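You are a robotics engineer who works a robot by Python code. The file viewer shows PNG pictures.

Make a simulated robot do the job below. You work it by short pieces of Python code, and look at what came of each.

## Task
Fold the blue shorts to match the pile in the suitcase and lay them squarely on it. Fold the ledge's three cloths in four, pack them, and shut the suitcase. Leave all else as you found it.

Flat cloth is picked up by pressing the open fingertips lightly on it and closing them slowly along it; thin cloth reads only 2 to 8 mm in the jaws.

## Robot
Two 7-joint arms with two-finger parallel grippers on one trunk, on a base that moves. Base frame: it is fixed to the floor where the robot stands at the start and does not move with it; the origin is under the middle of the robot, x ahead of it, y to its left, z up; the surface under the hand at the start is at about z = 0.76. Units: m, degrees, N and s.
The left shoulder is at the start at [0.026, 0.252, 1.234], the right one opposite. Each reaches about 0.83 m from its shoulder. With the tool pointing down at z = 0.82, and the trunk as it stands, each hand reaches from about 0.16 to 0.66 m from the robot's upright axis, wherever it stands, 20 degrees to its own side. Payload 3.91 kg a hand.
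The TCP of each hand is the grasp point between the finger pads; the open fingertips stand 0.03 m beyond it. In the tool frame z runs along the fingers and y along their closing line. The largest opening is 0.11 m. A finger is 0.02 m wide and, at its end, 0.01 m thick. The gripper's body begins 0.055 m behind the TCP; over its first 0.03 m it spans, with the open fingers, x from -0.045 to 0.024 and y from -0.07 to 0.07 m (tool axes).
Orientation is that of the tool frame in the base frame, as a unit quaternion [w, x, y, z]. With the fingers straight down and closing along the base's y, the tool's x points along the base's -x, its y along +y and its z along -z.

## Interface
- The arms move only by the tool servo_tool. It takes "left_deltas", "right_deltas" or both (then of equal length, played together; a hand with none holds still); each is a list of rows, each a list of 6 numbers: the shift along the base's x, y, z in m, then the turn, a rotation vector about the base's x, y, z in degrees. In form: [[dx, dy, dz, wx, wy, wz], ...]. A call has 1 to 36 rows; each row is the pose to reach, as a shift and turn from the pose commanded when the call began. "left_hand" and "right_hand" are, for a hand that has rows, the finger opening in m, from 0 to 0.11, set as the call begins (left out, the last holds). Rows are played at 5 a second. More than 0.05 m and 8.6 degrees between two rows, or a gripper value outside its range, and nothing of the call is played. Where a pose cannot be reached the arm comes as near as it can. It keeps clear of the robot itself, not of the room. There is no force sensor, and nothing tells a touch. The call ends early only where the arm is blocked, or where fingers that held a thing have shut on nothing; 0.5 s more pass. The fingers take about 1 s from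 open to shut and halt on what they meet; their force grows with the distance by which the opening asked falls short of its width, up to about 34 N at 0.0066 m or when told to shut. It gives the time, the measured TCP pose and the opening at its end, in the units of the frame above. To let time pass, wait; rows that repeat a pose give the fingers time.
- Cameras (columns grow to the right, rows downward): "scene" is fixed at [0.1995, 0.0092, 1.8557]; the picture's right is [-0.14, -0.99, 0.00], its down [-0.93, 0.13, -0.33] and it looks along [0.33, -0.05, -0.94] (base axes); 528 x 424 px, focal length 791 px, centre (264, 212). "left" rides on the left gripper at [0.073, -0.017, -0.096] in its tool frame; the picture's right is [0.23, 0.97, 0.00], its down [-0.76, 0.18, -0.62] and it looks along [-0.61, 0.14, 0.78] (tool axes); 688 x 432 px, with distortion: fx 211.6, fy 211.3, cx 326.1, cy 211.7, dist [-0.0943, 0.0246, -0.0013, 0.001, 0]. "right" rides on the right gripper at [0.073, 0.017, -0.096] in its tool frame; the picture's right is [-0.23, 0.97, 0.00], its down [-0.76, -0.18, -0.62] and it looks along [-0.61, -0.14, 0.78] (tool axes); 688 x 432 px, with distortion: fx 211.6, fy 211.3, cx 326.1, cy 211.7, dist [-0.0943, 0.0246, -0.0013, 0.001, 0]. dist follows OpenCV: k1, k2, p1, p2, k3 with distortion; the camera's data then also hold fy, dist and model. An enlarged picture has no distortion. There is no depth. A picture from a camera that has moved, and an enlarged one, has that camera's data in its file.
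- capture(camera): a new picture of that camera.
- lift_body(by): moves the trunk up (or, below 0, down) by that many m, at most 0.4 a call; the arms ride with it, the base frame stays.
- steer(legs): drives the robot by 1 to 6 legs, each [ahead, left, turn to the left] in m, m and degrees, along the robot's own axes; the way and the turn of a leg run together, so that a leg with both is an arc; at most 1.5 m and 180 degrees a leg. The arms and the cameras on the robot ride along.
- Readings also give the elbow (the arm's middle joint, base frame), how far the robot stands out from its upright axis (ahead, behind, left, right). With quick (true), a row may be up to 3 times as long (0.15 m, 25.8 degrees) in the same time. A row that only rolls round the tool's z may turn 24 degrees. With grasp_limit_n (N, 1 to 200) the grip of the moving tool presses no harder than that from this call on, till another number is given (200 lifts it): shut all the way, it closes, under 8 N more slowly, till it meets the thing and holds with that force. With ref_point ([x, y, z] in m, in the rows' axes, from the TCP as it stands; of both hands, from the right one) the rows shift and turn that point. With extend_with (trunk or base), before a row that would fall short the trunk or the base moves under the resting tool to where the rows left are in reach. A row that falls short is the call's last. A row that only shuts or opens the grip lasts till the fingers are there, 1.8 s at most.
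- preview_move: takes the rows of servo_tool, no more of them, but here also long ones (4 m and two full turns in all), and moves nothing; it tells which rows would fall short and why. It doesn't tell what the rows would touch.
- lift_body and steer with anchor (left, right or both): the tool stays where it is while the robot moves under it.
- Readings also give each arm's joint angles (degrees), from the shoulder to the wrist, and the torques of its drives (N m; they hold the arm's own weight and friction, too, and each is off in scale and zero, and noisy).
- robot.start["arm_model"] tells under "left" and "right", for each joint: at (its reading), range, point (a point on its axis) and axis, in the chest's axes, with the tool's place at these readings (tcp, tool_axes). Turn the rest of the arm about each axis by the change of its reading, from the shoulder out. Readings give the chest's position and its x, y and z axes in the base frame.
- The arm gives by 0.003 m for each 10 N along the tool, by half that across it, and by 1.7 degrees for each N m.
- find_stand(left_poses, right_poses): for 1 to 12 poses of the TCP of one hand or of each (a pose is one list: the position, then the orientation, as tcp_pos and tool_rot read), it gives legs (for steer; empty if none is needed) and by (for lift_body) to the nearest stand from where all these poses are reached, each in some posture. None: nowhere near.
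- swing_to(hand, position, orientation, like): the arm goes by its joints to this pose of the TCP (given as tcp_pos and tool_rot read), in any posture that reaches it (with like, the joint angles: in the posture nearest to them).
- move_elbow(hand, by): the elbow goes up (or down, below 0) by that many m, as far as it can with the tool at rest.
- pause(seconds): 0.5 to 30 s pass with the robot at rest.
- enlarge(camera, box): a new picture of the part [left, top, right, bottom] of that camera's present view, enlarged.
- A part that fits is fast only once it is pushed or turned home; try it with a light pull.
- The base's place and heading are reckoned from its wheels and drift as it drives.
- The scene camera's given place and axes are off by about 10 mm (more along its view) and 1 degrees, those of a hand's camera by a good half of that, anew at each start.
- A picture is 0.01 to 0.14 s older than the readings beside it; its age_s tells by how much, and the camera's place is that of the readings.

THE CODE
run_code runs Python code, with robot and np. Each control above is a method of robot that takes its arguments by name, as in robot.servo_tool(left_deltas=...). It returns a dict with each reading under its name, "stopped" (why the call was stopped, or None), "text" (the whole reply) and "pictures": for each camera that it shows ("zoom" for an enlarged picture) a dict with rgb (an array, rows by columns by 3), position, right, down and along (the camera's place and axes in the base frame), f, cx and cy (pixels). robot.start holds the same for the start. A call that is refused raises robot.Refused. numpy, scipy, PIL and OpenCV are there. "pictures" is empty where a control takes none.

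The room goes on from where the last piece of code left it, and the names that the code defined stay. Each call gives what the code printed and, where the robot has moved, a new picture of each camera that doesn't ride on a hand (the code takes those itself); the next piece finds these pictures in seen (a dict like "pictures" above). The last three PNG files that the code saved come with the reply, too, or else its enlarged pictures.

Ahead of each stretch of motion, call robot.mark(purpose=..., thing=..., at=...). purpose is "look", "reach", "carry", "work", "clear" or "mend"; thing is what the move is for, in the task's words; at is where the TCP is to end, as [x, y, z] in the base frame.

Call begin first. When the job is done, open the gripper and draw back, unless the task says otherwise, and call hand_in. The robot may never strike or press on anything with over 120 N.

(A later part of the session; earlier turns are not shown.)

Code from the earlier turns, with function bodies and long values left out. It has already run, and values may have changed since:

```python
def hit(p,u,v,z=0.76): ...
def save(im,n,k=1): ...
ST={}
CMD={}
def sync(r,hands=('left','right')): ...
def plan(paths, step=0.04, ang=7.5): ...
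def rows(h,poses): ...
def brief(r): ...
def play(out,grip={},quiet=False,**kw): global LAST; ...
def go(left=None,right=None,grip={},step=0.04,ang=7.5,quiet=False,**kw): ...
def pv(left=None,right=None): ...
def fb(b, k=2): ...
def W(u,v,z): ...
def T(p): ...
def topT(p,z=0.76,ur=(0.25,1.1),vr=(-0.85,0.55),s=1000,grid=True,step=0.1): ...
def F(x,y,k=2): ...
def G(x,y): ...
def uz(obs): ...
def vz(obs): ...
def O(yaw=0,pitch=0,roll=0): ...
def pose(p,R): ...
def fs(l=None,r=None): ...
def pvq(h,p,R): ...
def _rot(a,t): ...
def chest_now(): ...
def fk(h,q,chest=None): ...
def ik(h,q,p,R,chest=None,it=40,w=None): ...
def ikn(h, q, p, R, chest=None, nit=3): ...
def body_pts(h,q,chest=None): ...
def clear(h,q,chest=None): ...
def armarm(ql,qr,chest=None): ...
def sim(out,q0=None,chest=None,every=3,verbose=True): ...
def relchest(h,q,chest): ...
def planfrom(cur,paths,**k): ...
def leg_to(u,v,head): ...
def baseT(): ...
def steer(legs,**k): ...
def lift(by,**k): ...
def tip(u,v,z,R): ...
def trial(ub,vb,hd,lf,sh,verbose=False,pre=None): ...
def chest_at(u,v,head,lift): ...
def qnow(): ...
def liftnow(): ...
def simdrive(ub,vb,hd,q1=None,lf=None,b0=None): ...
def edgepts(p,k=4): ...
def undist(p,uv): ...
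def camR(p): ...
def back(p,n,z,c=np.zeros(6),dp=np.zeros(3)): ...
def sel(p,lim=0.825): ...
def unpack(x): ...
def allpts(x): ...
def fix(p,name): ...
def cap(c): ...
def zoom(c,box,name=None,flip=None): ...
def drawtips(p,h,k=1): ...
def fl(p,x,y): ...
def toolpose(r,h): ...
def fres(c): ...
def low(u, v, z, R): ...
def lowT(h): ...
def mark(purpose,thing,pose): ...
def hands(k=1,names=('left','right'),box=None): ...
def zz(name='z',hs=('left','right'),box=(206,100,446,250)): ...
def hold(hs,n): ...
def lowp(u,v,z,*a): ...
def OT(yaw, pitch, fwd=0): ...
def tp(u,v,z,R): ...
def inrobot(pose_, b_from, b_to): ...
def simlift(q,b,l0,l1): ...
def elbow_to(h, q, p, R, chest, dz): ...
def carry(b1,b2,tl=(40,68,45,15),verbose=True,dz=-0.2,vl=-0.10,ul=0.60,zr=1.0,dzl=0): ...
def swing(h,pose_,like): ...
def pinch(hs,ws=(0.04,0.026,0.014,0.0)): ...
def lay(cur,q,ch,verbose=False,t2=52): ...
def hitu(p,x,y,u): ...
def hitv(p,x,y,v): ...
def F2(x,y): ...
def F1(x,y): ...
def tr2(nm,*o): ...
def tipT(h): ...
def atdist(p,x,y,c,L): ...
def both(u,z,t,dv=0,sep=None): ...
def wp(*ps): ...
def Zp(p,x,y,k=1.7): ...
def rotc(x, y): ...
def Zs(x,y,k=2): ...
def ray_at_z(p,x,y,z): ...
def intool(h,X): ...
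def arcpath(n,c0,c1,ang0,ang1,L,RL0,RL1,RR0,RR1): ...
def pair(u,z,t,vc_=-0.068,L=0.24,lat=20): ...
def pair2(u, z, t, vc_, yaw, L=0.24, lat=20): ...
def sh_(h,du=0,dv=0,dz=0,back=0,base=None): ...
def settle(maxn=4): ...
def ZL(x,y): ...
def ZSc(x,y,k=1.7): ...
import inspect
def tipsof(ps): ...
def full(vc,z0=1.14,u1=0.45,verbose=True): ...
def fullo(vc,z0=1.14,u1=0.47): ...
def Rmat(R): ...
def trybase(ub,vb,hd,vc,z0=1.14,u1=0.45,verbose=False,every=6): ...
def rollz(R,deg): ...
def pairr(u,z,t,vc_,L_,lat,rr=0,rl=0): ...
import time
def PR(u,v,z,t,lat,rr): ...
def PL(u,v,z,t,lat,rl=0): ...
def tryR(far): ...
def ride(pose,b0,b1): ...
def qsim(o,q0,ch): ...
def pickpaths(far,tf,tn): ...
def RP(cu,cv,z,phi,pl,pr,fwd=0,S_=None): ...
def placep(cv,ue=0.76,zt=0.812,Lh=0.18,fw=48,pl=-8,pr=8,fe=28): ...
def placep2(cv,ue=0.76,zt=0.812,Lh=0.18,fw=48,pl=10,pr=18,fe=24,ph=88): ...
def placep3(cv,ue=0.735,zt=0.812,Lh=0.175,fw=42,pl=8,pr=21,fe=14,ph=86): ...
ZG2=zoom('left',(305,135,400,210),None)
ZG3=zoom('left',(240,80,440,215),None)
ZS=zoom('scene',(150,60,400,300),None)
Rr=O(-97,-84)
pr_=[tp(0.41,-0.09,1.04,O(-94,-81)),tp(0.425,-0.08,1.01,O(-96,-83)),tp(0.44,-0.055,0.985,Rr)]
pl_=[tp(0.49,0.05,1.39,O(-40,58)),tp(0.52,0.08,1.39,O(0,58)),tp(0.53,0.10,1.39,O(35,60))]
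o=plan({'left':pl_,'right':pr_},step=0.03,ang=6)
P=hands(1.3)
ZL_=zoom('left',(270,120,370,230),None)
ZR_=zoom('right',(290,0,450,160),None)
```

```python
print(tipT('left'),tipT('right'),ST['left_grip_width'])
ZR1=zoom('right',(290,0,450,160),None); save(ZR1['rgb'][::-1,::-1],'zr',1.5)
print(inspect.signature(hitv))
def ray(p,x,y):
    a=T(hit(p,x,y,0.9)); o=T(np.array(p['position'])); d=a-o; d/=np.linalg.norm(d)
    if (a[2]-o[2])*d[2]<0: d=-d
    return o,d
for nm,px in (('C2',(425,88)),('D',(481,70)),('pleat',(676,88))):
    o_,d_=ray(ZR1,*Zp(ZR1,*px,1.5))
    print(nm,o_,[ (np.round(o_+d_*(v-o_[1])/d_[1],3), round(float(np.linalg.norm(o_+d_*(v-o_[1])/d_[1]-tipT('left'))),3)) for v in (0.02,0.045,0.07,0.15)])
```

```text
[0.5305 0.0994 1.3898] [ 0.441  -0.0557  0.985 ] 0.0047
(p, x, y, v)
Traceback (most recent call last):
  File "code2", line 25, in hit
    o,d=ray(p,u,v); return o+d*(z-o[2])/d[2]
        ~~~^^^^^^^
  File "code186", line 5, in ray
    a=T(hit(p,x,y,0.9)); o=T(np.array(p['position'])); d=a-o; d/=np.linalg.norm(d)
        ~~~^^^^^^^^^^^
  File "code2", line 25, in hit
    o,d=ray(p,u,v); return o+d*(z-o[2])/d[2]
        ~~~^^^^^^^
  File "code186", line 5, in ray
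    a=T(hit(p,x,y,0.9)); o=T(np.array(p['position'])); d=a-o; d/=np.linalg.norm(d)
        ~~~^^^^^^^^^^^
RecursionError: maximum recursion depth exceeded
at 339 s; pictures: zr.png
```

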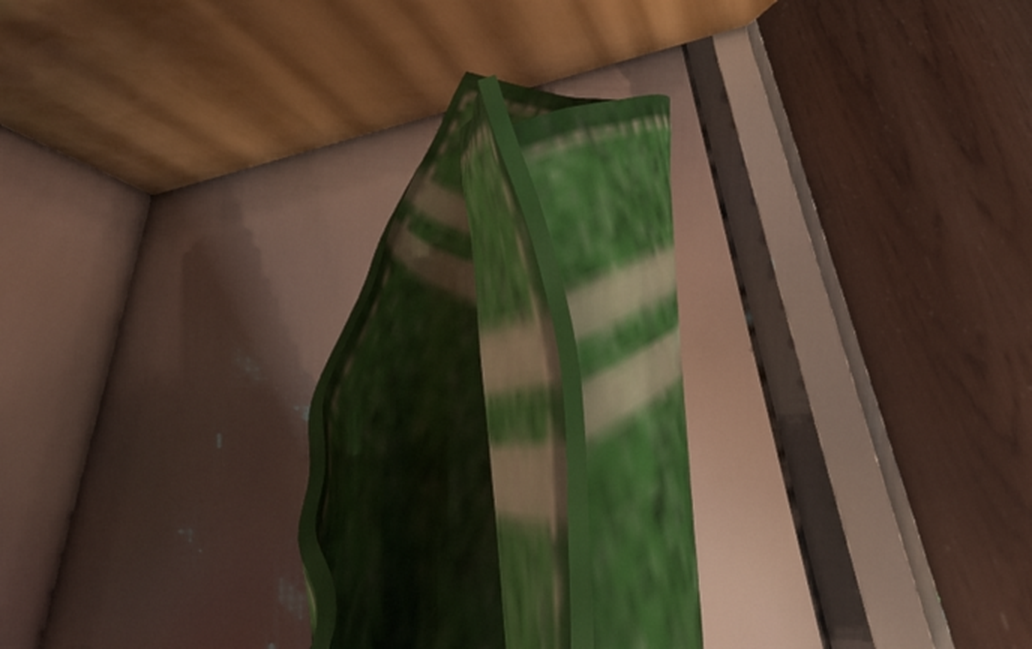

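```python
import cv2
def ray(p,u,v):
    f=p['f']; fy=p.get('fy',f) or f
    if p.get('dist') is not None and np.any(p['dist']):
        K=np.array([[f,0,p['cx']],[0,fy,p['cy']],[0,0,1.]])
        x,y=cv2.undistortPointsIter(np.array([[[u,v]]],float),K,np.array(p['dist'],float),None,None,(cv2.TERM_CRITERIA_COUNT|cv2.TERM_CRITERIA_EPS,100,1e-9))[0,0]
    else:
        x,y=(u-p['cx'])/f,(v-p['cy'])/fy
    d=x*np.array(p['right'])+y*np.array(p['down'])+np.array(p['along'])
    return np.array(p['position'],float),d/np.linalg.norm(d)
print(P['right'].keys())
tr2('tip (was 0.7695 0.1932 1.1558)',(ZG2,*Zp(ZG2,708,549,1.5)),(ZG3 if False else ZG2,*Zp(ZG2,708,549,1.5))) if False else None
print('was [0.774 0.194 1.153]',np.round(T(hit(ZG2,*Zp(ZG2,712,545,1.5),1.153)),3))
print('was [0.438 0.097 0.96]',np.round(T(hit(ZS,*Zs(287,726,2),0.96)),3))
print('table corner full vs zoom',np.round(T(hit(P['right'],*F(290,975-561.6,1.3),0.757)),3),np.round(T(hit(ZR1,*Zp(ZR1,152,194,1.5),0.757)),3))
def rayT(p,x,y):
    o,d=ray(p,x,y); o2=T(o); return o2,T(o+d)-o2
for nm,Z,px in (('C2a',ZR_,(425,88)),('C2b',ZR1,(487,78)),('D',ZR1,(468,72)),('pleat',ZR1,(669,97))):
    o_,d_=rayT(Z,*Zp(Z,*px,1.5))
    print(nm,np.round(o_,3),[ (np.round(o_+d_*(v-o_[1])/d_[1],3), round(float(np.linalg.norm(o_+d_*(v-o_[1])/d_[1]-tipT('left'))),3)) for v in (0.02,0.045,0.07,0.15)])
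```

```text
dict_keys(['position', 'right', 'down', 'along', 'f', 'cx', 'cy', 'fy', 'dist', 'model', 'age_s', 'rgb', 'tcp', 'w'])
was [0.774 0.194 1.153] [0.774 0.194 1.153]
was [0.438 0.097 0.96] [0.438 0.097 0.96 ]
table corner full vs zoom [0.901 0.418 0.757] [0.913 0.428 0.757]
C2a [ 0.449 -0.166  1.064] [(array([0.524, 0.02 , 0.96 ]), 0.437), (array([0.534, 0.045, 0.946]), 0.447), (array([0.545, 0.07 , 0.932]), 0.459), (array([0.577, 0.15 , 0.888]), 0.507)]
C2b [ 0.449 -0.166  1.064] [(array([0.508, 0.02 , 0.962]), 0.435), (array([0.516, 0.045, 0.949]), 0.445), (array([0.523, 0.07 , 0.935]), 0.456), (array([0.549, 0.15 , 0.891]), 0.501)]
D [ 0.449 -0.166  1.064] [(array([0.513, 0.02 , 0.959]), 0.438), (array([0.521, 0.045, 0.945]), 0.448), (array([0.53 , 0.07 , 0.931]), 0.46), (array([0.557, 0.15 , 0.886]), 0.507)]
pleat [ 0.449 -0.166  1.064] [(array([0.462, 0.02 , 0.981]), 0.422), (array([0.464, 0.045, 0.97 ]), 0.429), (array([0.466, 0.07 , 0.959]), 0.437), (array([0.472, 0.15 , 0.923]), 0.473)]
at 339 s; pictures: none, as the robot has not moved
```

```python
print(ZR1['f'],0.0041*ZR1['f']*1.5/19)
Rr=O(-101,-84)
mark('reach','green towel, second corner',tp(0.52,0.045,0.972,Rr))
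o=plan({'right':[tp(0.502,-0.028,0.975,Rr)]},step=0.025); q2=sim(o,every=2)
r=play(o,grip={'right':0.055},quiet=True)
print(ST['left_grip_width'])
time.sleep(2)
ZR2=zoom('right',(250,40,430,200),None); save(ZR2['rgb'][::-1,::-1],'zr',1.5)
ZS=zoom('scene',(200,100,420,290),None); save(ZS['rgb'],'zs',1.5)
```

```text
512.8 0.16598526315789472
 0 | r tcp[ 0.46 -0.08  0.98] el[ 0.2  -0.47  0.98] j[ 51  10 -56  85 105 -39 112] e=0.000 (0.047, 'caseF', 'fore') 0.313
 2 | r tcp[ 0.5  -0.06  0.98] el[ 0.22 -0.44  0.99] j[ 54   4 -54  74 106 -39 108] e=0.000 (0.046, 'caseF', 'fore') 0.317
worst {'left': (9,), 'right': (0.046, 'caseF', 'fore', 1)} arms (0.313, 'cam', 'cam', 0) ikerr 0.0
0.0047
at 341 s; pictures: scene, zr.png, zs.png
```

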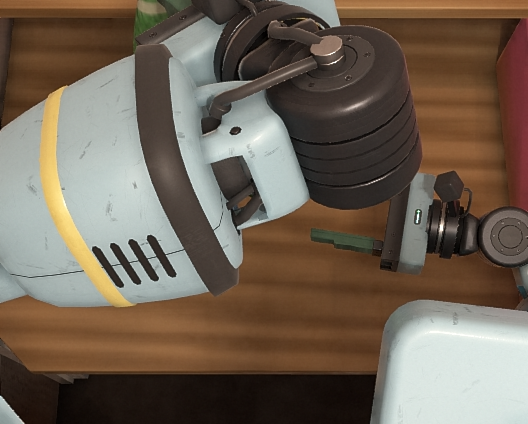

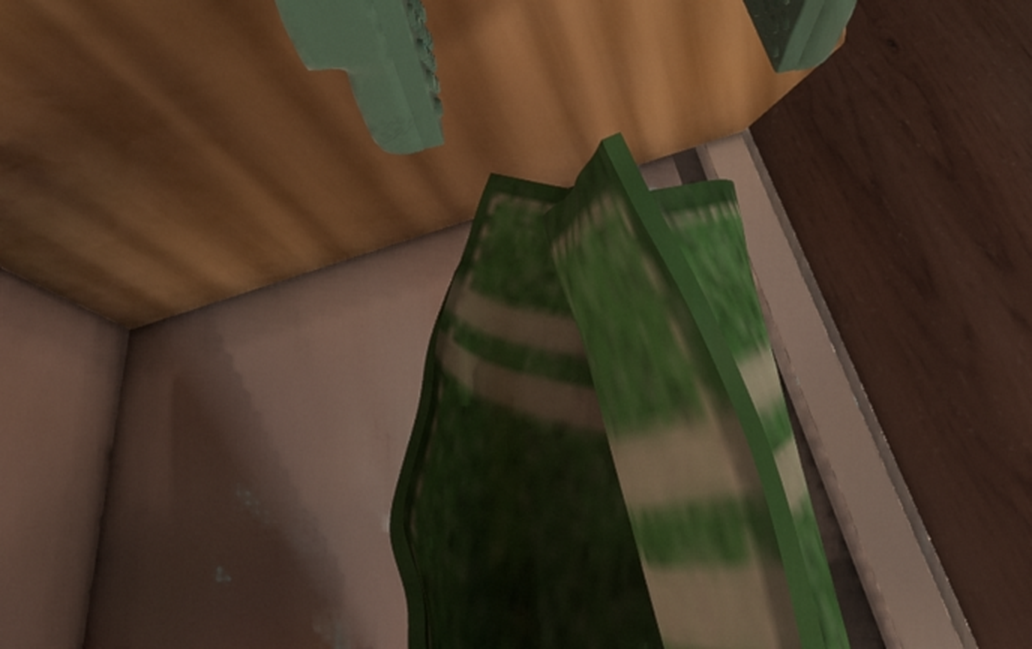

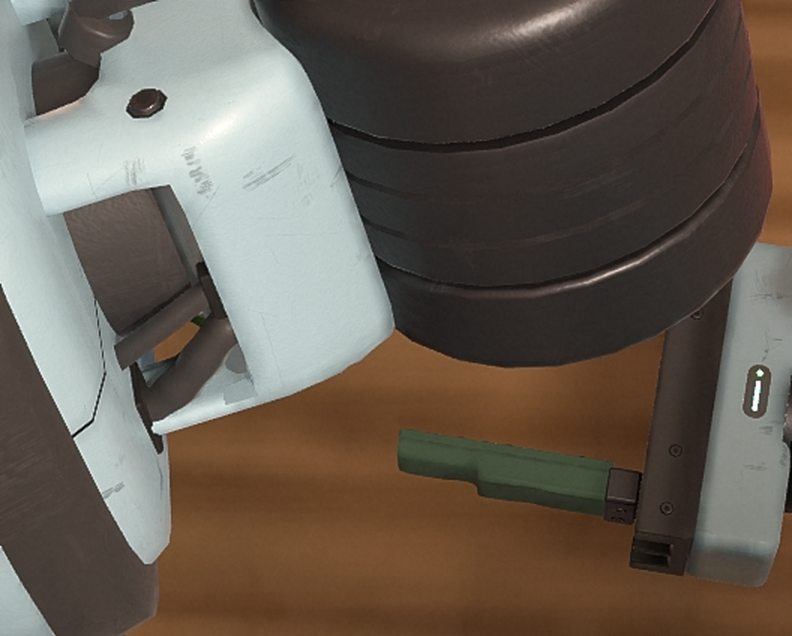

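```python
tr2('C2 vs a',(ZR2,*Zp(ZR2,612,137,1.5)),(ZR_,*Zp(ZR_,425,88,1.5)))
tr2('C2 vs b',(ZR2,*Zp(ZR2,612,137,1.5)),(ZR1,*Zp(ZR1,487,78,1.5)))
tr2('D vs b',(ZR2,*Zp(ZR2,491,174,1.5)),(ZR1,*Zp(ZR1,468,72,1.5)))
print('thickness cue',0.0041*ZR2['f']*1.5/22)
o1,d1=rayT(ZR2,*Zp(ZR2,612,137,1.5)); o2,d2=rayT(ZR2,*Zp(ZR2,740,388,1.5))
apx=tipT('left')
for s in (0.14,0.16,0.18,0.20,0.22):
    X=o1+s*d1; e=(apx-X)/np.linalg.norm(apx-X)
    A_=np.array([d2,-e]).T; sol=np.linalg.lstsq(A_,X-o2,rcond=None)[0]
    print(s,np.round(X,3),'to apex',round(float(np.linalg.norm(apx-X)),3),'to stripe',round(float(sol[1]),3),'in tool',np.round(intool('right',X),3))
for k in range(4):
    Z=zoom('right',(250,40,430,200),None); im=Z['rgb'][::-1,::-1].astype(int)
    m=(im[...,1]>im[...,0]+12)&(im[...,1]>im[...,2]+12); m[:,:310]=False; m[:,480:]=False
    ys,xs=np.nonzero(m); print(ST['t'],ys.min()*1.5,xs[ys<ys.min()+2].mean()*1.5); time.sleep(0.2)
```

```text
C2 vs a [ 0.5047 -0.0279  0.9875] 0.0007
C2 vs b [0.5055 0.0128 0.9657] 0.0004
D vs b [0.5638 0.1691 0.8753] 0.0
thickness cue 0.14860636363636368
0.14 [ 0.505 -0.018  0.983] to apex 0.424 to stripe 0.041 in tool [0.009 0.001 0.039]
0.16 [ 0.505 -0.001  0.973] to apex 0.429 to stripe 0.046 in tool [ 0.001 -0.002  0.057]
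0.18 [0.506 0.016 0.963] to apex 0.435 to stripe 0.052 in tool [-0.007 -0.005  0.075]
0.2 [0.506 0.034 0.953] to apex 0.442 to stripe 0.058 in tool [-0.015 -0.008  0.093]
0.22 [0.506 0.051 0.943] to apex 0.449 to stripe 0.064 in tool [-0.023 -0.011  0.112]
340.2 136.5 616.0
340.2 136.5 616.0
340.2 136.5 616.0
340.2 136.5 615.45
at 341 s; pictures: 511_zoom.png, 512_zoom.png, 513_zoom.png
```

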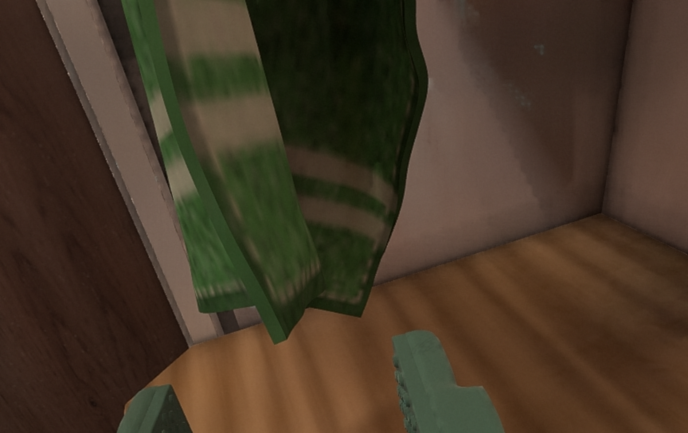

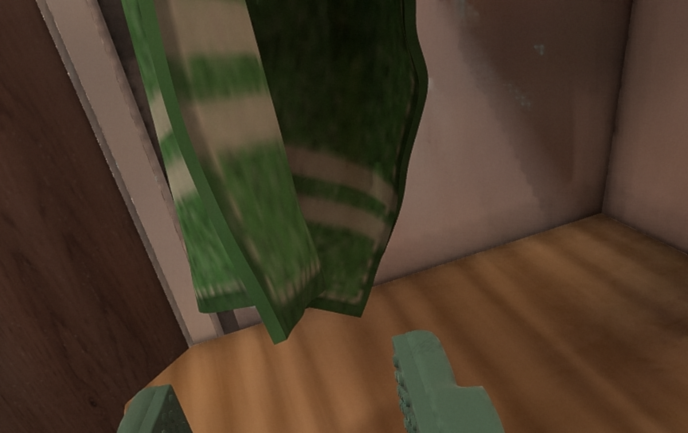

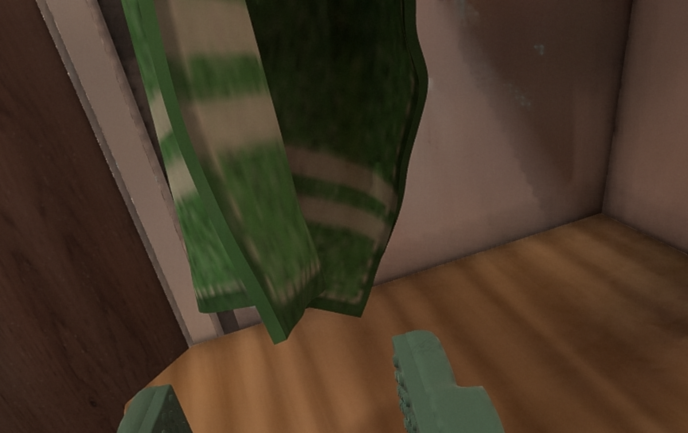

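```python
o=plan({'right':[tp(0.508,0.022,0.972,Rr)]},step=0.02)
r=play(o,quiet=True)
ZR3=zoom('right',(250,80,430,230),None); save(ZR3['rgb'][::-1,::-1],'zr',1.5)
print(tipT('right'))
```

```text
[0.5089 0.0216 0.9712]
at 343 s; pictures: scene, zr.png
```

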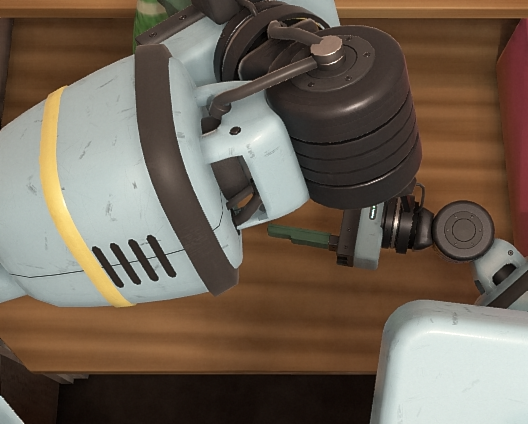

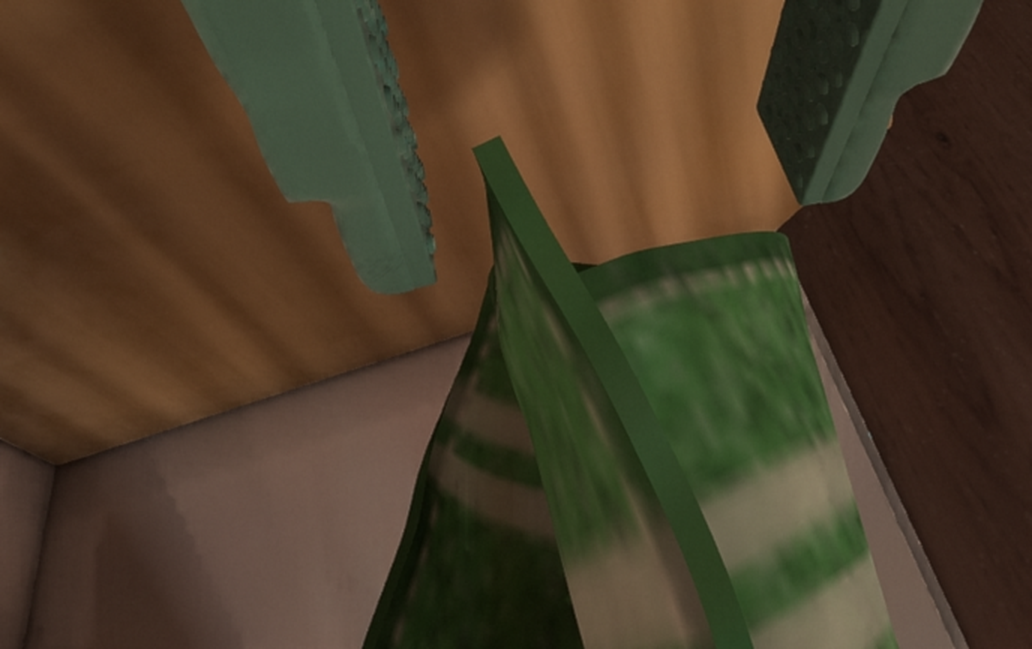

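```python
X=tr2('C2',(ZR2,*Zp(ZR2,612,137,1.5)),(ZR3,*Zp(ZR3,487,143,1.5)))
o1,d1=rayT(ZR3,*Zp(ZR3,487,143,1.5)); o2,d2=rayT(ZR3,*Zp(ZR3,700,540,1.5))
print('thickness cue',0.0041*ZR3['f']*1.5/30)
for s in (0.12,0.13,0.14,0.15,0.16):
    X=o1+s*d1; e=(apx-X)/np.linalg.norm(apx-X)
    A_=np.array([d2,-e]).T; sol=np.linalg.lstsq(A_,X-o2,rcond=None)[0]
    print(s,np.round(X,3),'to apex',round(float(np.linalg.norm(apx-X)),3),'to stripe',round(float(sol[1]),3),'in tool',np.round(intool('right',X),3))
ZR4=zoom('right',(250,80,430,230),None); save(ZR4['rgb'][::-1,::-1],'zr',1.5)
```

```text
C2 [ 0.5114 -0.0322  0.995 ] 0.0077
thickness cue 0.1192895
0.12 [0.523 0.001 0.972] to apex 0.429 to stripe 0.053 in tool [-0.001  0.018  0.012]
0.13 [0.524 0.008 0.965] to apex 0.434 to stripe 0.057 in tool [-0.007  0.017  0.02 ]
0.14 [0.525 0.016 0.959] to apex 0.439 to stripe 0.062 in tool [-0.013  0.017  0.028]
0.15 [0.526 0.023 0.952] to apex 0.444 to stripe 0.066 in tool [-0.018  0.017  0.037]
0.16 [0.528 0.031 0.946] to apex 0.449 to stripe 0.071 in tool [-0.024  0.017  0.045]
at 344 s; pictures: zr.png
```

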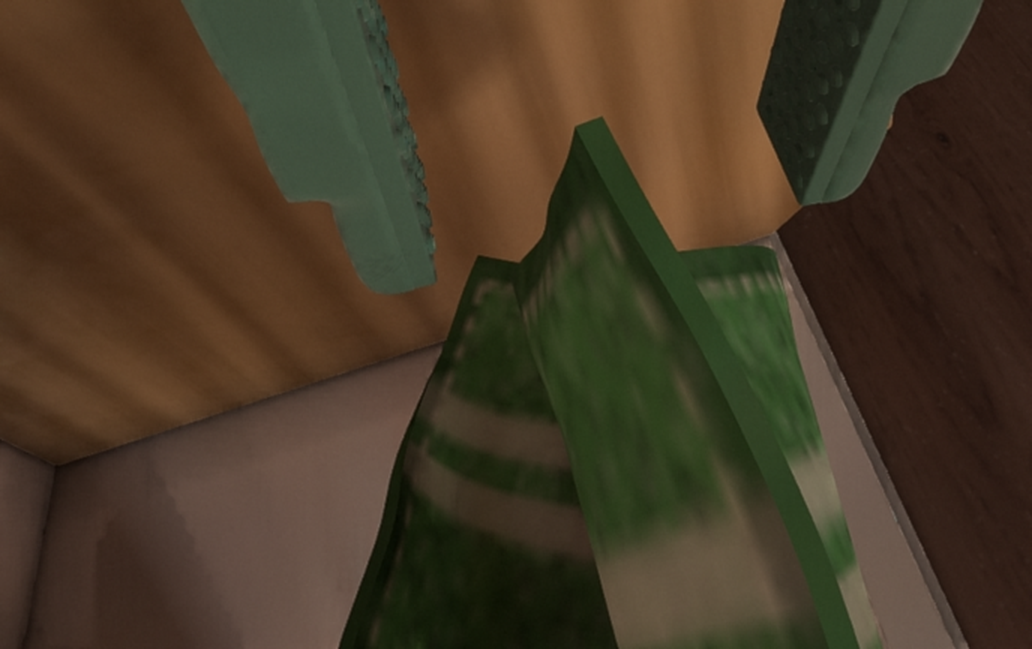

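```python
r=go(right=[tp(0.513,0.027,0.978,Rr)],grip={'right':0.035},quiet=True)
r=pinch(('right',),(0.015,0.0))
ZR4=zoom('right',(250,80,430,230),None); save(ZR4['rgb'][::-1,::-1],'zr',1.5)
print(ST['left_grip_width'],ST['right_grip_width'],tipT('left'),tipT('right'),np.linalg.norm(tipT('left')-tipT('right')))
```

```text
345.0 [0.0149] None
346.1 [0.0028] None
[array([0.5133, 0.0256, 0.9677])]
0.0047 0.0028 [0.5306 0.0996 1.3895] [0.5135 0.0265 0.9776] 0.41867702941760615
at 346 s; pictures: scene, zr.png
```

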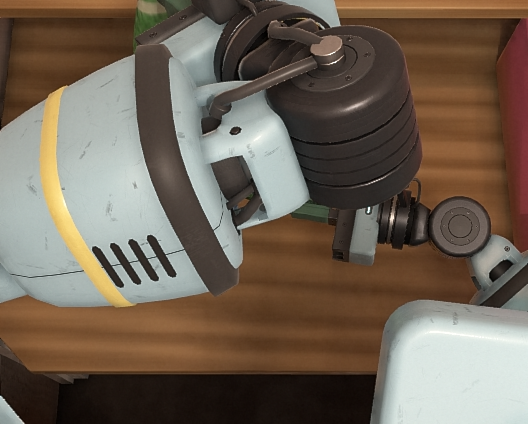

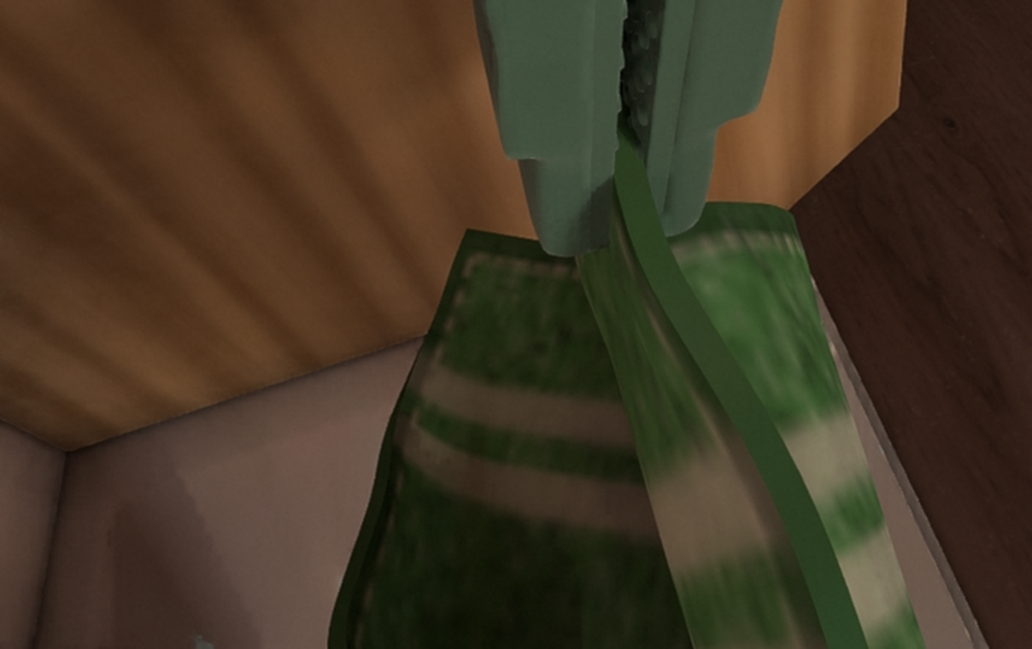

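```python
tl,tr=tipT('left'),tipT('right'); L=0.411
a0=np.degrees(np.arctan2(tl[2]-tr[2],tl[1]-tr[1])); print(a0)
vc=-0.035
def G(u,z,t,vc_=None,L_=None,ll=35,lr=20):
    v_=vc if vc_ is None else vc_; l_=L if L_ is None else L_
    return {'left':PL(u,v_+l_/2,z,t,ll),'right':PR(u,v_-l_/2,z,t,lr,0)}
ap=arcpath(8,(tl+tr)/2,np.array((0.45,vc,1.12)),a0,0,L,CMD['left'][1],G(0.45,1.12,0)['left'][1],CMD['right'][1],G(0.45,1.12,0,lr=25)['right'][1])
for h in ap: print(h,tipsof(ap[h]))
f=wp(G(0.42,1.045,0),G(0.47,1.02,5),G(0.615,0.90,20,ll=30,lr=12),G(0.53,0.86,32,ll=28,lr=8),G(0.445,0.782,45,ll=25,lr=5))
o=plan({h:ap[h]+f[h] for h in ap},step=0.035); q2=sim(o,every=3)
```

```text
79.94225392693684
left [array([0.513, 0.121, 1.369]), array([0.504, 0.141, 1.346]), array([0.495, 0.158, 1.317]), array([0.486, 0.172, 1.284]), array([0.477, 0.18 , 1.247]), array([0.468, 0.183, 1.206]), array([0.459, 0.18 , 1.164]), array([0.45, 0.17, 1.12])]
right [array([ 0.513, -0.02 ,  0.983]), array([ 0.504, -0.064,  0.99 ]), array([ 0.495, -0.106,  1.002]), array([ 0.486, -0.143,  1.02 ]), array([ 0.477, -0.176,  1.041]), array([ 0.468, -0.204,  1.066]), array([ 0.459, -0.225,  1.092]), array([ 0.45 , -0.241,  1.12 ])]
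 0 | l tcp[0.5 0.1 1.4] el[0.26 0.28 1.43] j[ 155   44 -104  108   75 -110   94] e=0.000 (0.141, 'wallL2', 'elbow') | r tcp[ 0.51 -0.03  0.99] el[ 0.24 -0.41  1.01] j[ 58   0 -57  69 102 -39 112] e=0.000 (0.064, 'caseF', 'fore') 0.304
 3 | l tcp[0.49 0.13 1.37] el[0.24 0.31 1.42] j[ 159   50 -110  105   90 -106  101] e=0.000 (0.119, 'wallL', 'elbow') | r tcp[ 0.5  -0.09  1.  ] el[ 0.25 -0.48  1.04] j[ 65  12 -62  81  96 -44 129] e=0.000 (0.098, 'caseF', 'fore') 0.319
 6 | l tcp[0.48 0.16 1.33] el[0.23 0.34 1.39] j[ 157   58 -111  103  100 -104  108] e=0.000 (0.087, 'wallL', 'elbow') | r tcp[ 0.49 -0.15  1.03] el[ 0.26 -0.53  1.08] j[ 72  20 -64  90  93 -53 139] e=0.000 (0.127, 'ledge', 'body') 0.328
 9 | l tcp[0.47 0.18 1.28] el[0.21 0.37 1.35] j[ 154   67 -112  102  109  -99  113] e=0.000 (0.057, 'wallL', 'elbow') | r tcp[ 0.47 -0.2   1.06] el[ 0.26 -0.56  1.12] j[ 80  26 -65  95  94 -64 145] e=0.000 (0.117, 'wallR', 'elbow') 0.338
12 | l tcp[0.46 0.19 1.21] el[0.19 0.4  1.3 ] j[ 148   76 -114  103  117  -92  117] e=0.000 (0.032, 'wallL', 'elbow') | r tcp[ 0.46 -0.23  1.1 ] el[ 0.27 -0.58  1.17] j[ 89  28 -67  98  96 -76 150] e=0.000 (0.106, 'wallR', 'elbow') 0.347
15 | l tcp[0.45 0.19 1.14] el[0.17 0.41 1.26] j[ 140   84 -118  104  127  -81  117] e=0.000 (0.017, 'wallL', 'elbow') | r tcp[ 0.45 -0.25  1.15] el[ 0.28 -0.57  1.21] j[ 98  27 -68  97  99 -88 153] e=0.000 (0.11, 'wallR', 'elbow') 0.362
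18 | l tcp[0.42 0.19 1.07] el[0.14 0.42 1.23] j[ 135   90 -123  111  121  -73  114] e=0.000 (0.008, 'wallL', 'elbow') | r tcp[ 0.42 -0.25  1.07] el[ 0.27 -0.58  1.18] j[ 93  29 -74 105  92 -85 157] e=0.000 (0.102, 'wallR', 'elbow') 0.349
21 | l tcp[0.49 0.19 1.02] el[0.19 0.4  1.25] j[ 128   79 -127  100  124  -58  102] e=0.000 (0.026, 'wallL', 'elbow') | r tcp[ 0.49 -0.25  1.03] el[ 0.28 -0.56  1.17] j[ 91  24 -77  93  82 -78 148] e=0.000 (0.114, 'ledge', 'body') 0.343
24 | l tcp[0.56 0.19 0.96] el[0.25 0.37 1.25] j[ 116   68 -127   87  131  -44   89] e=0.000 (0.046, 'wallL2', 'fore') | r tcp[ 0.56 -0.25  0.97] el[ 0.3  -0.52  1.15] j[ 88  17 -81  78  72 -70 140] e=0.000 (0.08, 'ledge', 'body') 0.326
27 | l tcp[0.58 0.19 0.91] el[0.26 0.36 1.23] j[ 107   66 -126   85  132  -29   81] e=0.000 (0.051, 'wallL2', 'fore') | r tcp[ 0.57 -0.25  0.91] el[ 0.29 -0.51  1.13] j[ 84  16 -87  76  59 -61 145] e=0.000 (0.053, 'caseL', 'body') 0.31
30 | l tcp[0.49 0.18 0.86] el[0.22 0.39 1.23] j[ 112   73 -146  103  113    0   90] e=0.001 (0.04, 'wallL', 'elbow') | r tcp[ 0.49 -0.24  0.86] el[ 0.24 -0.54  1.06] j[ 70  23 -86  98  26 -66 163] e=0.000 (0.031, 'caseF', 'body') 0.297
33 | l tcp[0.43 0.18 0.8 ] el[0.2  0.4  1.18] j[  86   75 -133  107  118   23   70] e=0.000 (0.033, 'wallL', 'elbow') | r tcp[ 0.42 -0.24  0.8 ] el[ 0.15 -0.53  0.97] j[ 45  23 -76 103  -5 -68 162] e=0.000 (0.037, 'caseF', 'body') 0.285
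worst {'left': (0.008, 'wallL', 'elbow', 18), 'right': (0.031, 'caseF', 'body', 30)} arms (0.285, 'cam', 'cam', 33) ikerr 0.0007
at 346 s; pictures: none, as the robot has not moved
```

```python
ch=chest_at(*baseT(),0)
end=G(0.47,1.12,0,vc_=-0.07,lr=25)
ap=arcpath(8,(tl+tr)/2,np.array((0.47,-0.07,1.12)),a0,0,L,CMD['left'][1],end['left'][1],CMD['right'][1],end['right'][1])
oa=plan(ap,step=0.035); qa,msg=qsim(oa,None,None); print(msg,{h:np.round(qa[h]) for h in qa})
for dz in (-0.08,-0.14,-0.2):
    qb=dict(qa); qb['left']=elbow_to('left',qa['left'],ap['left'][-1][0],ap['left'][-1][1],ch,dz); print(dz,np.round(qb['left']))
    vc=-0.04
    f=wp(G(0.42,1.05,0,vc_=-0.05),G(0.47,1.02,5),G(0.615,0.90,20,ll=30,lr=12),G(0.53,0.86,32,ll=28,lr=8),G(0.445,0.782,45,ll=25,lr=5))
    q2=sim(planfrom({h:ap[h][-1] for h in ap},f,step=0.035),q0=qb,every=3)
```

```text
worst {'left': (0.03, 'wallL', 'elbow', 15), 'right': (0.064, 'caseF', 'fore', 0)} arms (0.304, 'cam', 'cam', 0) ikerr 0.0002 {'left': array([ 136.,   78., -116.,  103.,  128.,  -76.,  119.]), 'right': array([ 98.,  29., -67.,  93., 100., -90., 146.])}
-0.08 [ 70.  75. -38. 105. 115. -89. 128.]
 0 | l tcp[0.45 0.16 1.12] el[0.19 0.4  1.2 ] j[ 65  79 -39 107 116 -85 125] e=0.000 (0.025, 'wallL', 'elbow') | r tcp[ 0.45 -0.28  1.12] el[ 0.27 -0.59  1.2 ] j[ 96  30 -68  98  98 -88 149] e=0.000 (0.094, 'wallR', 'elbow') 0.358
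 3 | l tcp[0.44 0.18 1.06] el[0.16 0.42 1.21] j[ 55  85 -42 109 117 -72 115] e=0.000 (0.014, 'wallL', 'elbow') | r tcp[ 0.44 -0.26  1.06] el[ 0.27 -0.58  1.18] j[ 92  29 -73 102  89 -84 153] e=0.000 (0.101, 'wallR', 'elbow') 0.349
 6 | l tcp[0.51 0.18 1.  ] el[0.2  0.39 1.16] j[ 56  74 -44  97 106 -69 108] e=0.000 (0.036, 'wallL', 'elbow') | r tcp[ 0.51 -0.25  1.01] el[ 0.29 -0.55  1.16] j[ 89  23 -78  89  78 -76 144] e=0.000 (0.098, 'ledge', 'body') 0.338
 9 | l tcp[0.58 0.18 0.94] el[0.24 0.36 1.12] j[ 57  62 -46  82  96 -63  99] e=0.000 (0.057, 'wallL2', 'fore') | r tcp[ 0.58 -0.25  0.95] el[ 0.3  -0.5   1.14] j[ 87  15 -82  71  69 -67 137] e=0.000 (0.08, 'ledge', 'body') 0.321
12 | l tcp[0.55 0.18 0.9 ] el[0.19 0.38 1.12] j[ 43  69 -46  94  91 -42  99] e=0.000 (0.046, 'wallL', 'elbow') | r tcp[ 0.54 -0.25  0.9 ] el[ 0.28 -0.53  1.11] j[ 82  20 -89  86  48 -61 154] e=0.000 (0.038, 'caseL', 'body') 0.305
15 | l tcp[0.47 0.18 0.84] el[0.14 0.4  1.14] j[ 25  76 -48 106  64 -15 119] e=0.000 (0.024, 'wallL', 'elbow') | r tcp[ 0.47 -0.25  0.84] el[ 0.21 -0.54  1.03] j[ 62  24 -82 101  16 -68 163] e=0.000 (0.031, 'caseF', 'body') 0.293
17 | l tcp[0.43 0.18 0.8 ] el[0.09 0.4  1.1 ] j[ -4  68 -25 108  29 -10 138] e=0.000 (0.031, 'wallL', 'elbow') | r tcp[ 0.42 -0.25  0.8 ] el[ 0.15 -0.54  0.97] j[ 45  24 -76 104  -5 -67 162] e=0.000 (0.032, 'caseF', 'body') 0.285
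worst {'left': (0.01, 'wallL', 'elbow', 2), 'right': (0.026, 'caseF', 'body', 14)} arms (0.285, 'cam', 'cam', 17) ikerr 0.0002
-0.14 [  54.   63.  -12.  105.  106. -103.  133.]
 0 | l tcp[0.45 0.16 1.12] el[0.21 0.38 1.13] j[ 47  65  -9 107 106 -99 131] e=0.000 (0.05, 'wallL', 'elbow') | r tcp[ 0.45 -0.28  1.12] el[ 0.27 -0.59  1.2 ] j[ 96  30 -68  98  98 -88 149] e=0.000 (0.094, 'wallR', 'elbow') 0.358
 3 | l tcp[0.44 0.18 1.06] el[0.16 0.4  1.13] j[ 28  69  -2 109 104 -89 121] e=0.000 (0.033, 'wallL', 'elbow') | r tcp[ 0.44 -0.26  1.06] el[ 0.27 -0.58  1.18] j[ 92  29 -73 102  89 -84 153] e=0.000 (0.101, 'wallR', 'elbow') 0.349
 6 | l tcp[0.51 0.18 1.  ] el[0.2  0.36 1.09] j[ 37  60 -12  97  91 -85 110] e=0.000 (0.058, 'wallL2', 'fore') | r tcp[ 0.51 -0.25  1.01] el[ 0.29 -0.55  1.16] j[ 89  23 -78  89  78 -76 144] e=0.000 (0.098, 'ledge', 'body') 0.338
 9 | l tcp[0.58 0.18 0.94] el[0.23 0.33 1.06] j[ 44  51 -19  82  81 -78  98] e=0.000 (0.071, 'wallL2', 'fore') | r tcp[ 0.58 -0.25  0.95] el[ 0.3  -0.5   1.14] j[ 87  15 -82  71  69 -67 137] e=0.000 (0.08, 'ledge', 'body') 0.321
12 | l tcp[0.55 0.18 0.9 ] el[0.17 0.35 1.04] j[ 26  54 -13  94  77 -60  97] e=0.000 (0.081, 'wallL', 'elbow') | r tcp[ 0.54 -0.25  0.9 ] el[ 0.28 -0.53  1.11] j[ 82  20 -89  86  48 -61 154] e=0.000 (0.038, 'caseL', 'body') 0.305
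15 | l tcp[0.47 0.18 0.84] el[0.08 0.37 1.04] j[ -1  55  -5 106  68 -38  96] e=0.000 (0.062, 'wallL', 'elbow') | r tcp[ 0.47 -0.25  0.84] el[ 0.21 -0.54  1.03] j[ 62  24 -82 101  16 -68 163] e=0.000 (0.031, 'caseF', 'body') 0.293
17 | l tcp[0.43 0.18 0.8 ] el[0.03 0.36 1.03] j[-12  50  -3 108  61 -25  92] e=0.000 (0.035, 'table', 'body') | r tcp[ 0.42 -0.25  0.8 ] el[ 0.15 -0.54  0.97] j[ 45  24 -76 104  -5 -67 162] e=0.000 (0.032, 'caseF', 'body') 0.285
worst {'left': (0.027, 'wallL', 'elbow', 2), 'right': (0.026, 'caseF', 'body', 14)} arms (0.285, 'cam', 'cam', 17) ikerr 0.0002
-0.2 [  52.   55.   -3.  105.  100. -112.  135.]
 0 | l tcp[0.45 0.16 1.12] el[0.21 0.36 1.11] j[  45   60   -4  107  102 -105  132] e=0.000 (0.065, 'wallL', 'elbow') | r tcp[ 0.45 -0.28  1.12] el[ 0.27 -0.59  1.2 ] j[ 96  30 -68  98  98 -88 149] e=0.000 (0.094, 'wallR', 'elbow') 0.358
 3 | l tcp[0.44 0.18 1.06] el[0.17 0.38 1.09] j[ 28  61   4 109  99 -97 123] e=0.000 (0.053, 'wallL', 'elbow') | r tcp[ 0.44 -0.26  1.06] el[ 0.27 -0.58  1.18] j[ 92  29 -73 102  89 -84 153] e=0.000 (0.101, 'wallR', 'elbow') 0.349
 6 | l tcp[0.51 0.18 1.  ] el[0.2  0.35 1.06] j[ 36  55  -6  97  87 -91 110] e=0.000 (0.063, 'wallL2', 'fore') | r tcp[ 0.51 -0.25  1.01] el[ 0.29 -0.55  1.16] j[ 89  23 -78  89  78 -76 144] e=0.000 (0.098, 'ledge', 'body') 0.338
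 9 | l tcp[0.58 0.18 0.94] el[0.23 0.31 1.04] j[ 43  47 -13  82  76 -82  97] e=0.000 (0.076, 'wallL2', 'fore') | r tcp[ 0.58 -0.25  0.95] el[ 0.3  -0.5   1.14] j[ 87  15 -82  71  69 -67 137] e=0.000 (0.08, 'ledge', 'body') 0.321
12 | l tcp[0.55 0.18 0.9 ] el[0.17 0.33 1.02] j[ 24  49  -7  94  72 -66  95] e=0.000 (0.085, 'wallL2', 'fore') | r tcp[ 0.54 -0.25  0.9 ] el[ 0.28 -0.53  1.11] j[ 82  20 -89  86  48 -61 154] e=0.000 (0.038, 'caseL', 'body') 0.305
15 | l tcp[0.47 0.18 0.84] el[0.07 0.34 1.01] j[ -1  47   2 106  66 -46  91] e=0.000 (0.084, 'table', 'body') | r tcp[ 0.47 -0.25  0.84] el[ 0.21 -0.54  1.03] j[ 62  24 -82 101  16 -68 163] e=0.000 (0.031, 'caseF', 'body') 0.293
17 | l tcp[0.43 0.18 0.8 ] el[0.01 0.33 1.  ] j[-12  42   4 108  63 -33  82] e=0.000 (0.035, 'table', 'body') | r tcp[ 0.42 -0.25  0.8 ] el[ 0.15 -0.54  0.97] j[ 45  24 -76 104  -5 -67 162] e=0.000 (0.032, 'caseF', 'body') 0.285
worst {'left': (0.035, 'table', 'body', 17), 'right': (0.026, 'caseF', 'body', 14)} arms (0.285, 'cam', 'cam', 17) ikerr 0.0002
at 346 s; pictures: none, as the robot has not moved
```

```python
for (cu,cv,cz) in ((0.47,-0.07,1.12),(0.51,-0.08,1.12),(0.54,-0.085,1.11)):
    end=G(cu,cz,5,vc_=cv,lr=25)
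    ap=arcpath(8,(tl+tr)/2,np.array((cu,cv,cz)),a0,0,L,CMD['left'][1],end['left'][1],CMD['right'][1],end['right'][1])
    oa=plan(ap,step=0.035); qa,msg=qsim(oa,None,None); print((cu,cv,cz),msg)
    out=[]
    for dz in (-0.02,-0.04,-0.06,-0.08,-0.11,-0.14):
        q_=elbow_to('left',qa['left'],ap['left'][-1][0],ap['left'][-1][1],ch,dz)
        c=clear('left',q_,ch); out.append((dz,round(float(min(c)[0] if isinstance(c,list) else c[0]),3),int(q_[5])))
    print(out)
```

```text
(0.47, -0.07, 1.12) worst {'left': (0.024, 'wallL', 'elbow', 15), 'right': (0.064, 'caseF', 'fore', 0)} arms (0.304, 'cam', 'cam', 0) ikerr 0.0002
[(-0.02, 0.023, -75), (-0.04, 0.024, -79), (-0.06, 0.027, -82), (-0.08, 0.031, -86), (-0.11, 0.041, -92), (-0.14, 0.058, -100)]
(0.51, -0.08, 1.12) worst {'left': (0.041, 'wallL', 'elbow', 15), 'right': (0.064, 'caseF', 'fore', 0)} arms (0.304, 'cam', 'cam', 0) ikerr 0.0002
[(-0.02, 0.039, -74), (-0.04, 0.039, -77), (-0.06, 0.042, -81), (-0.08, 0.046, -85), (-0.11, 0.056, -91), (-0.14, 0.07, -98)]
(0.54, -0.085, 1.11) worst {'left': (0.056, 'wallL', 'elbow', 15), 'right': (0.063, 'caseF', 'fore', 0)} arms (0.304, 'cam', 'cam', 0) ikerr 0.0002
[(-0.02, 0.053, -73), (-0.04, 0.053, -76), (-0.06, 0.055, -80), (-0.08, 0.058, -84), (-0.11, 0.062, -90), (-0.14, 0.069, -98)]
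at 346 s; pictures: none, as the robot has not moved
```

```python
end=G(0.505,1.12,5,vc_=-0.075,lr=25)
ap=arcpath(8,(tl+tr)/2,np.array((0.505,-0.075,1.12)),a0,0,L,CMD['left'][1],end['left'][1],CMD['right'][1],end['right'][1])
oa=plan(ap,step=0.03); qa=sim(oa,verbose=False)
mark('work','green towel, spread between the hands',end['right'])
r=play(oa,quiet=True)
print(ST['stopped'],ST['left_grip_width'],ST['right_grip_width'],qnow(),T(np.array(ST['left_elbow'])))
P=hands(1.3)
```

```text
worst {'left': (0.038, 'wallL', 'elbow', 15), 'right': (0.064, 'caseF', 'fore', 0)} arms (0.304, 'cam', 'cam', 0) ikerr 0.0002
None 0.0047 0.0028 {'left': array([117.8,  75.4, -95.8,  99.1, 122.5, -75. , 118.1]), 'right': array([ 98.8,  28.2, -68.2,  87.7,  97. , -86.8, 140.4])} [0.2154 0.3912 1.259 ]
at 351 s; pictures: scene, hands.png
```

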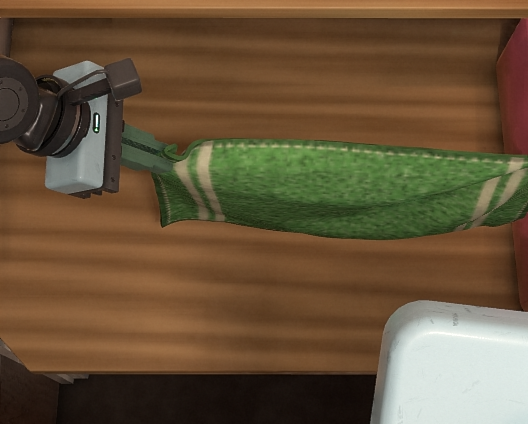

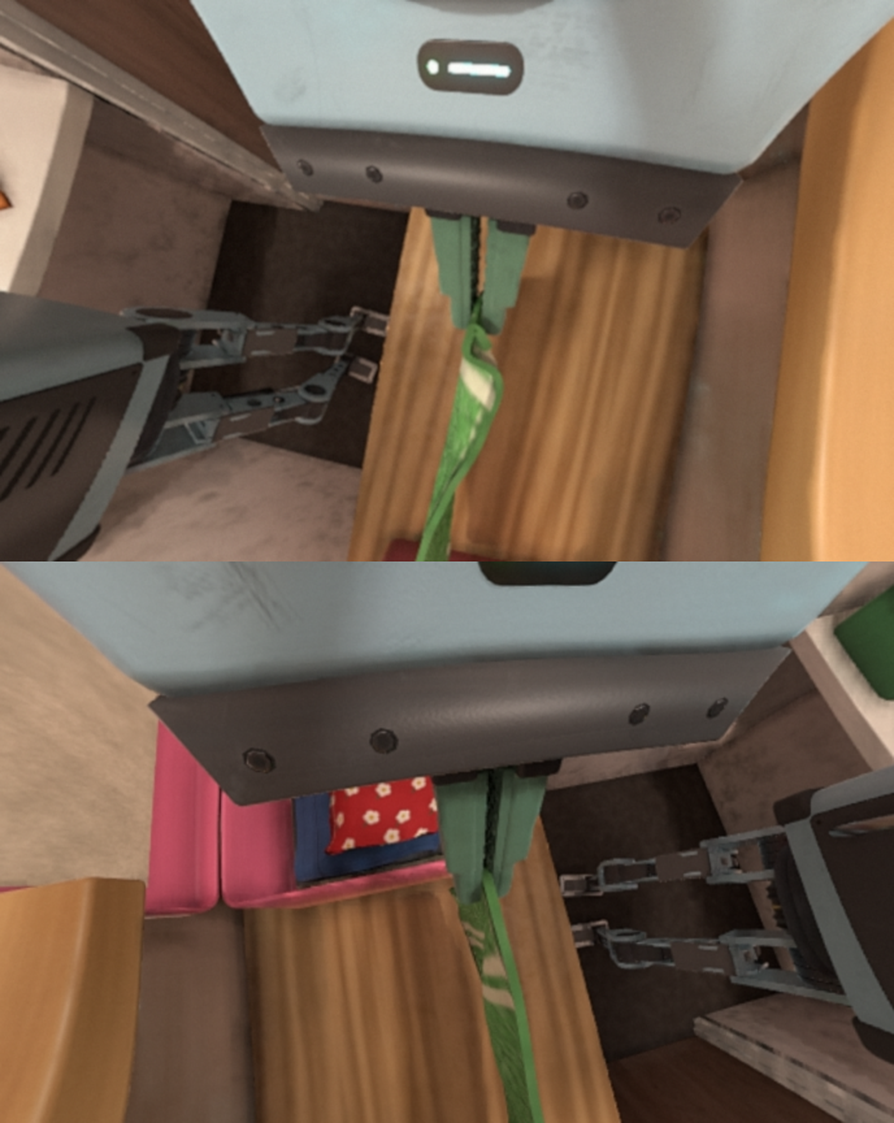

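```python
r=robot.move_elbow(hand='left',by=-0.15); sync(r)
print(ST['stopped'],qnow(),T(np.array(ST['left_elbow'])),tipT('left'),tipT('right'),ST['left_grip_width'],ST['right_grip_width'])
time.sleep(1)
ZS=zoom('scene',(120,70,528,330),None); save(ZS['rgb'],'zs',2)
ZL_=zoom('left',(260,90,400,230),None); save(ZL_['rgb'][::-1,::-1],'zl',1.5)
ZR_=zoom('right',(250,60,400,220),None); save(ZR_['rgb'][::-1,::-1],'zr',1.5)
```

```text
None {'left': array([  58.5,   54.6,  -11.1,   99.2,   96.2, -106. ,  129. ]), 'right': array([ 99. ,  28.3, -68.1,  87.8,  97. , -86.8, 140.5])} [0.258  0.3387 1.1139] [0.5049 0.1299 1.1198] [ 0.5059 -0.2813  1.1196] 0.0047 0.0028
at 356 s; pictures: scene, zs.png, zl.png, zr.png
```

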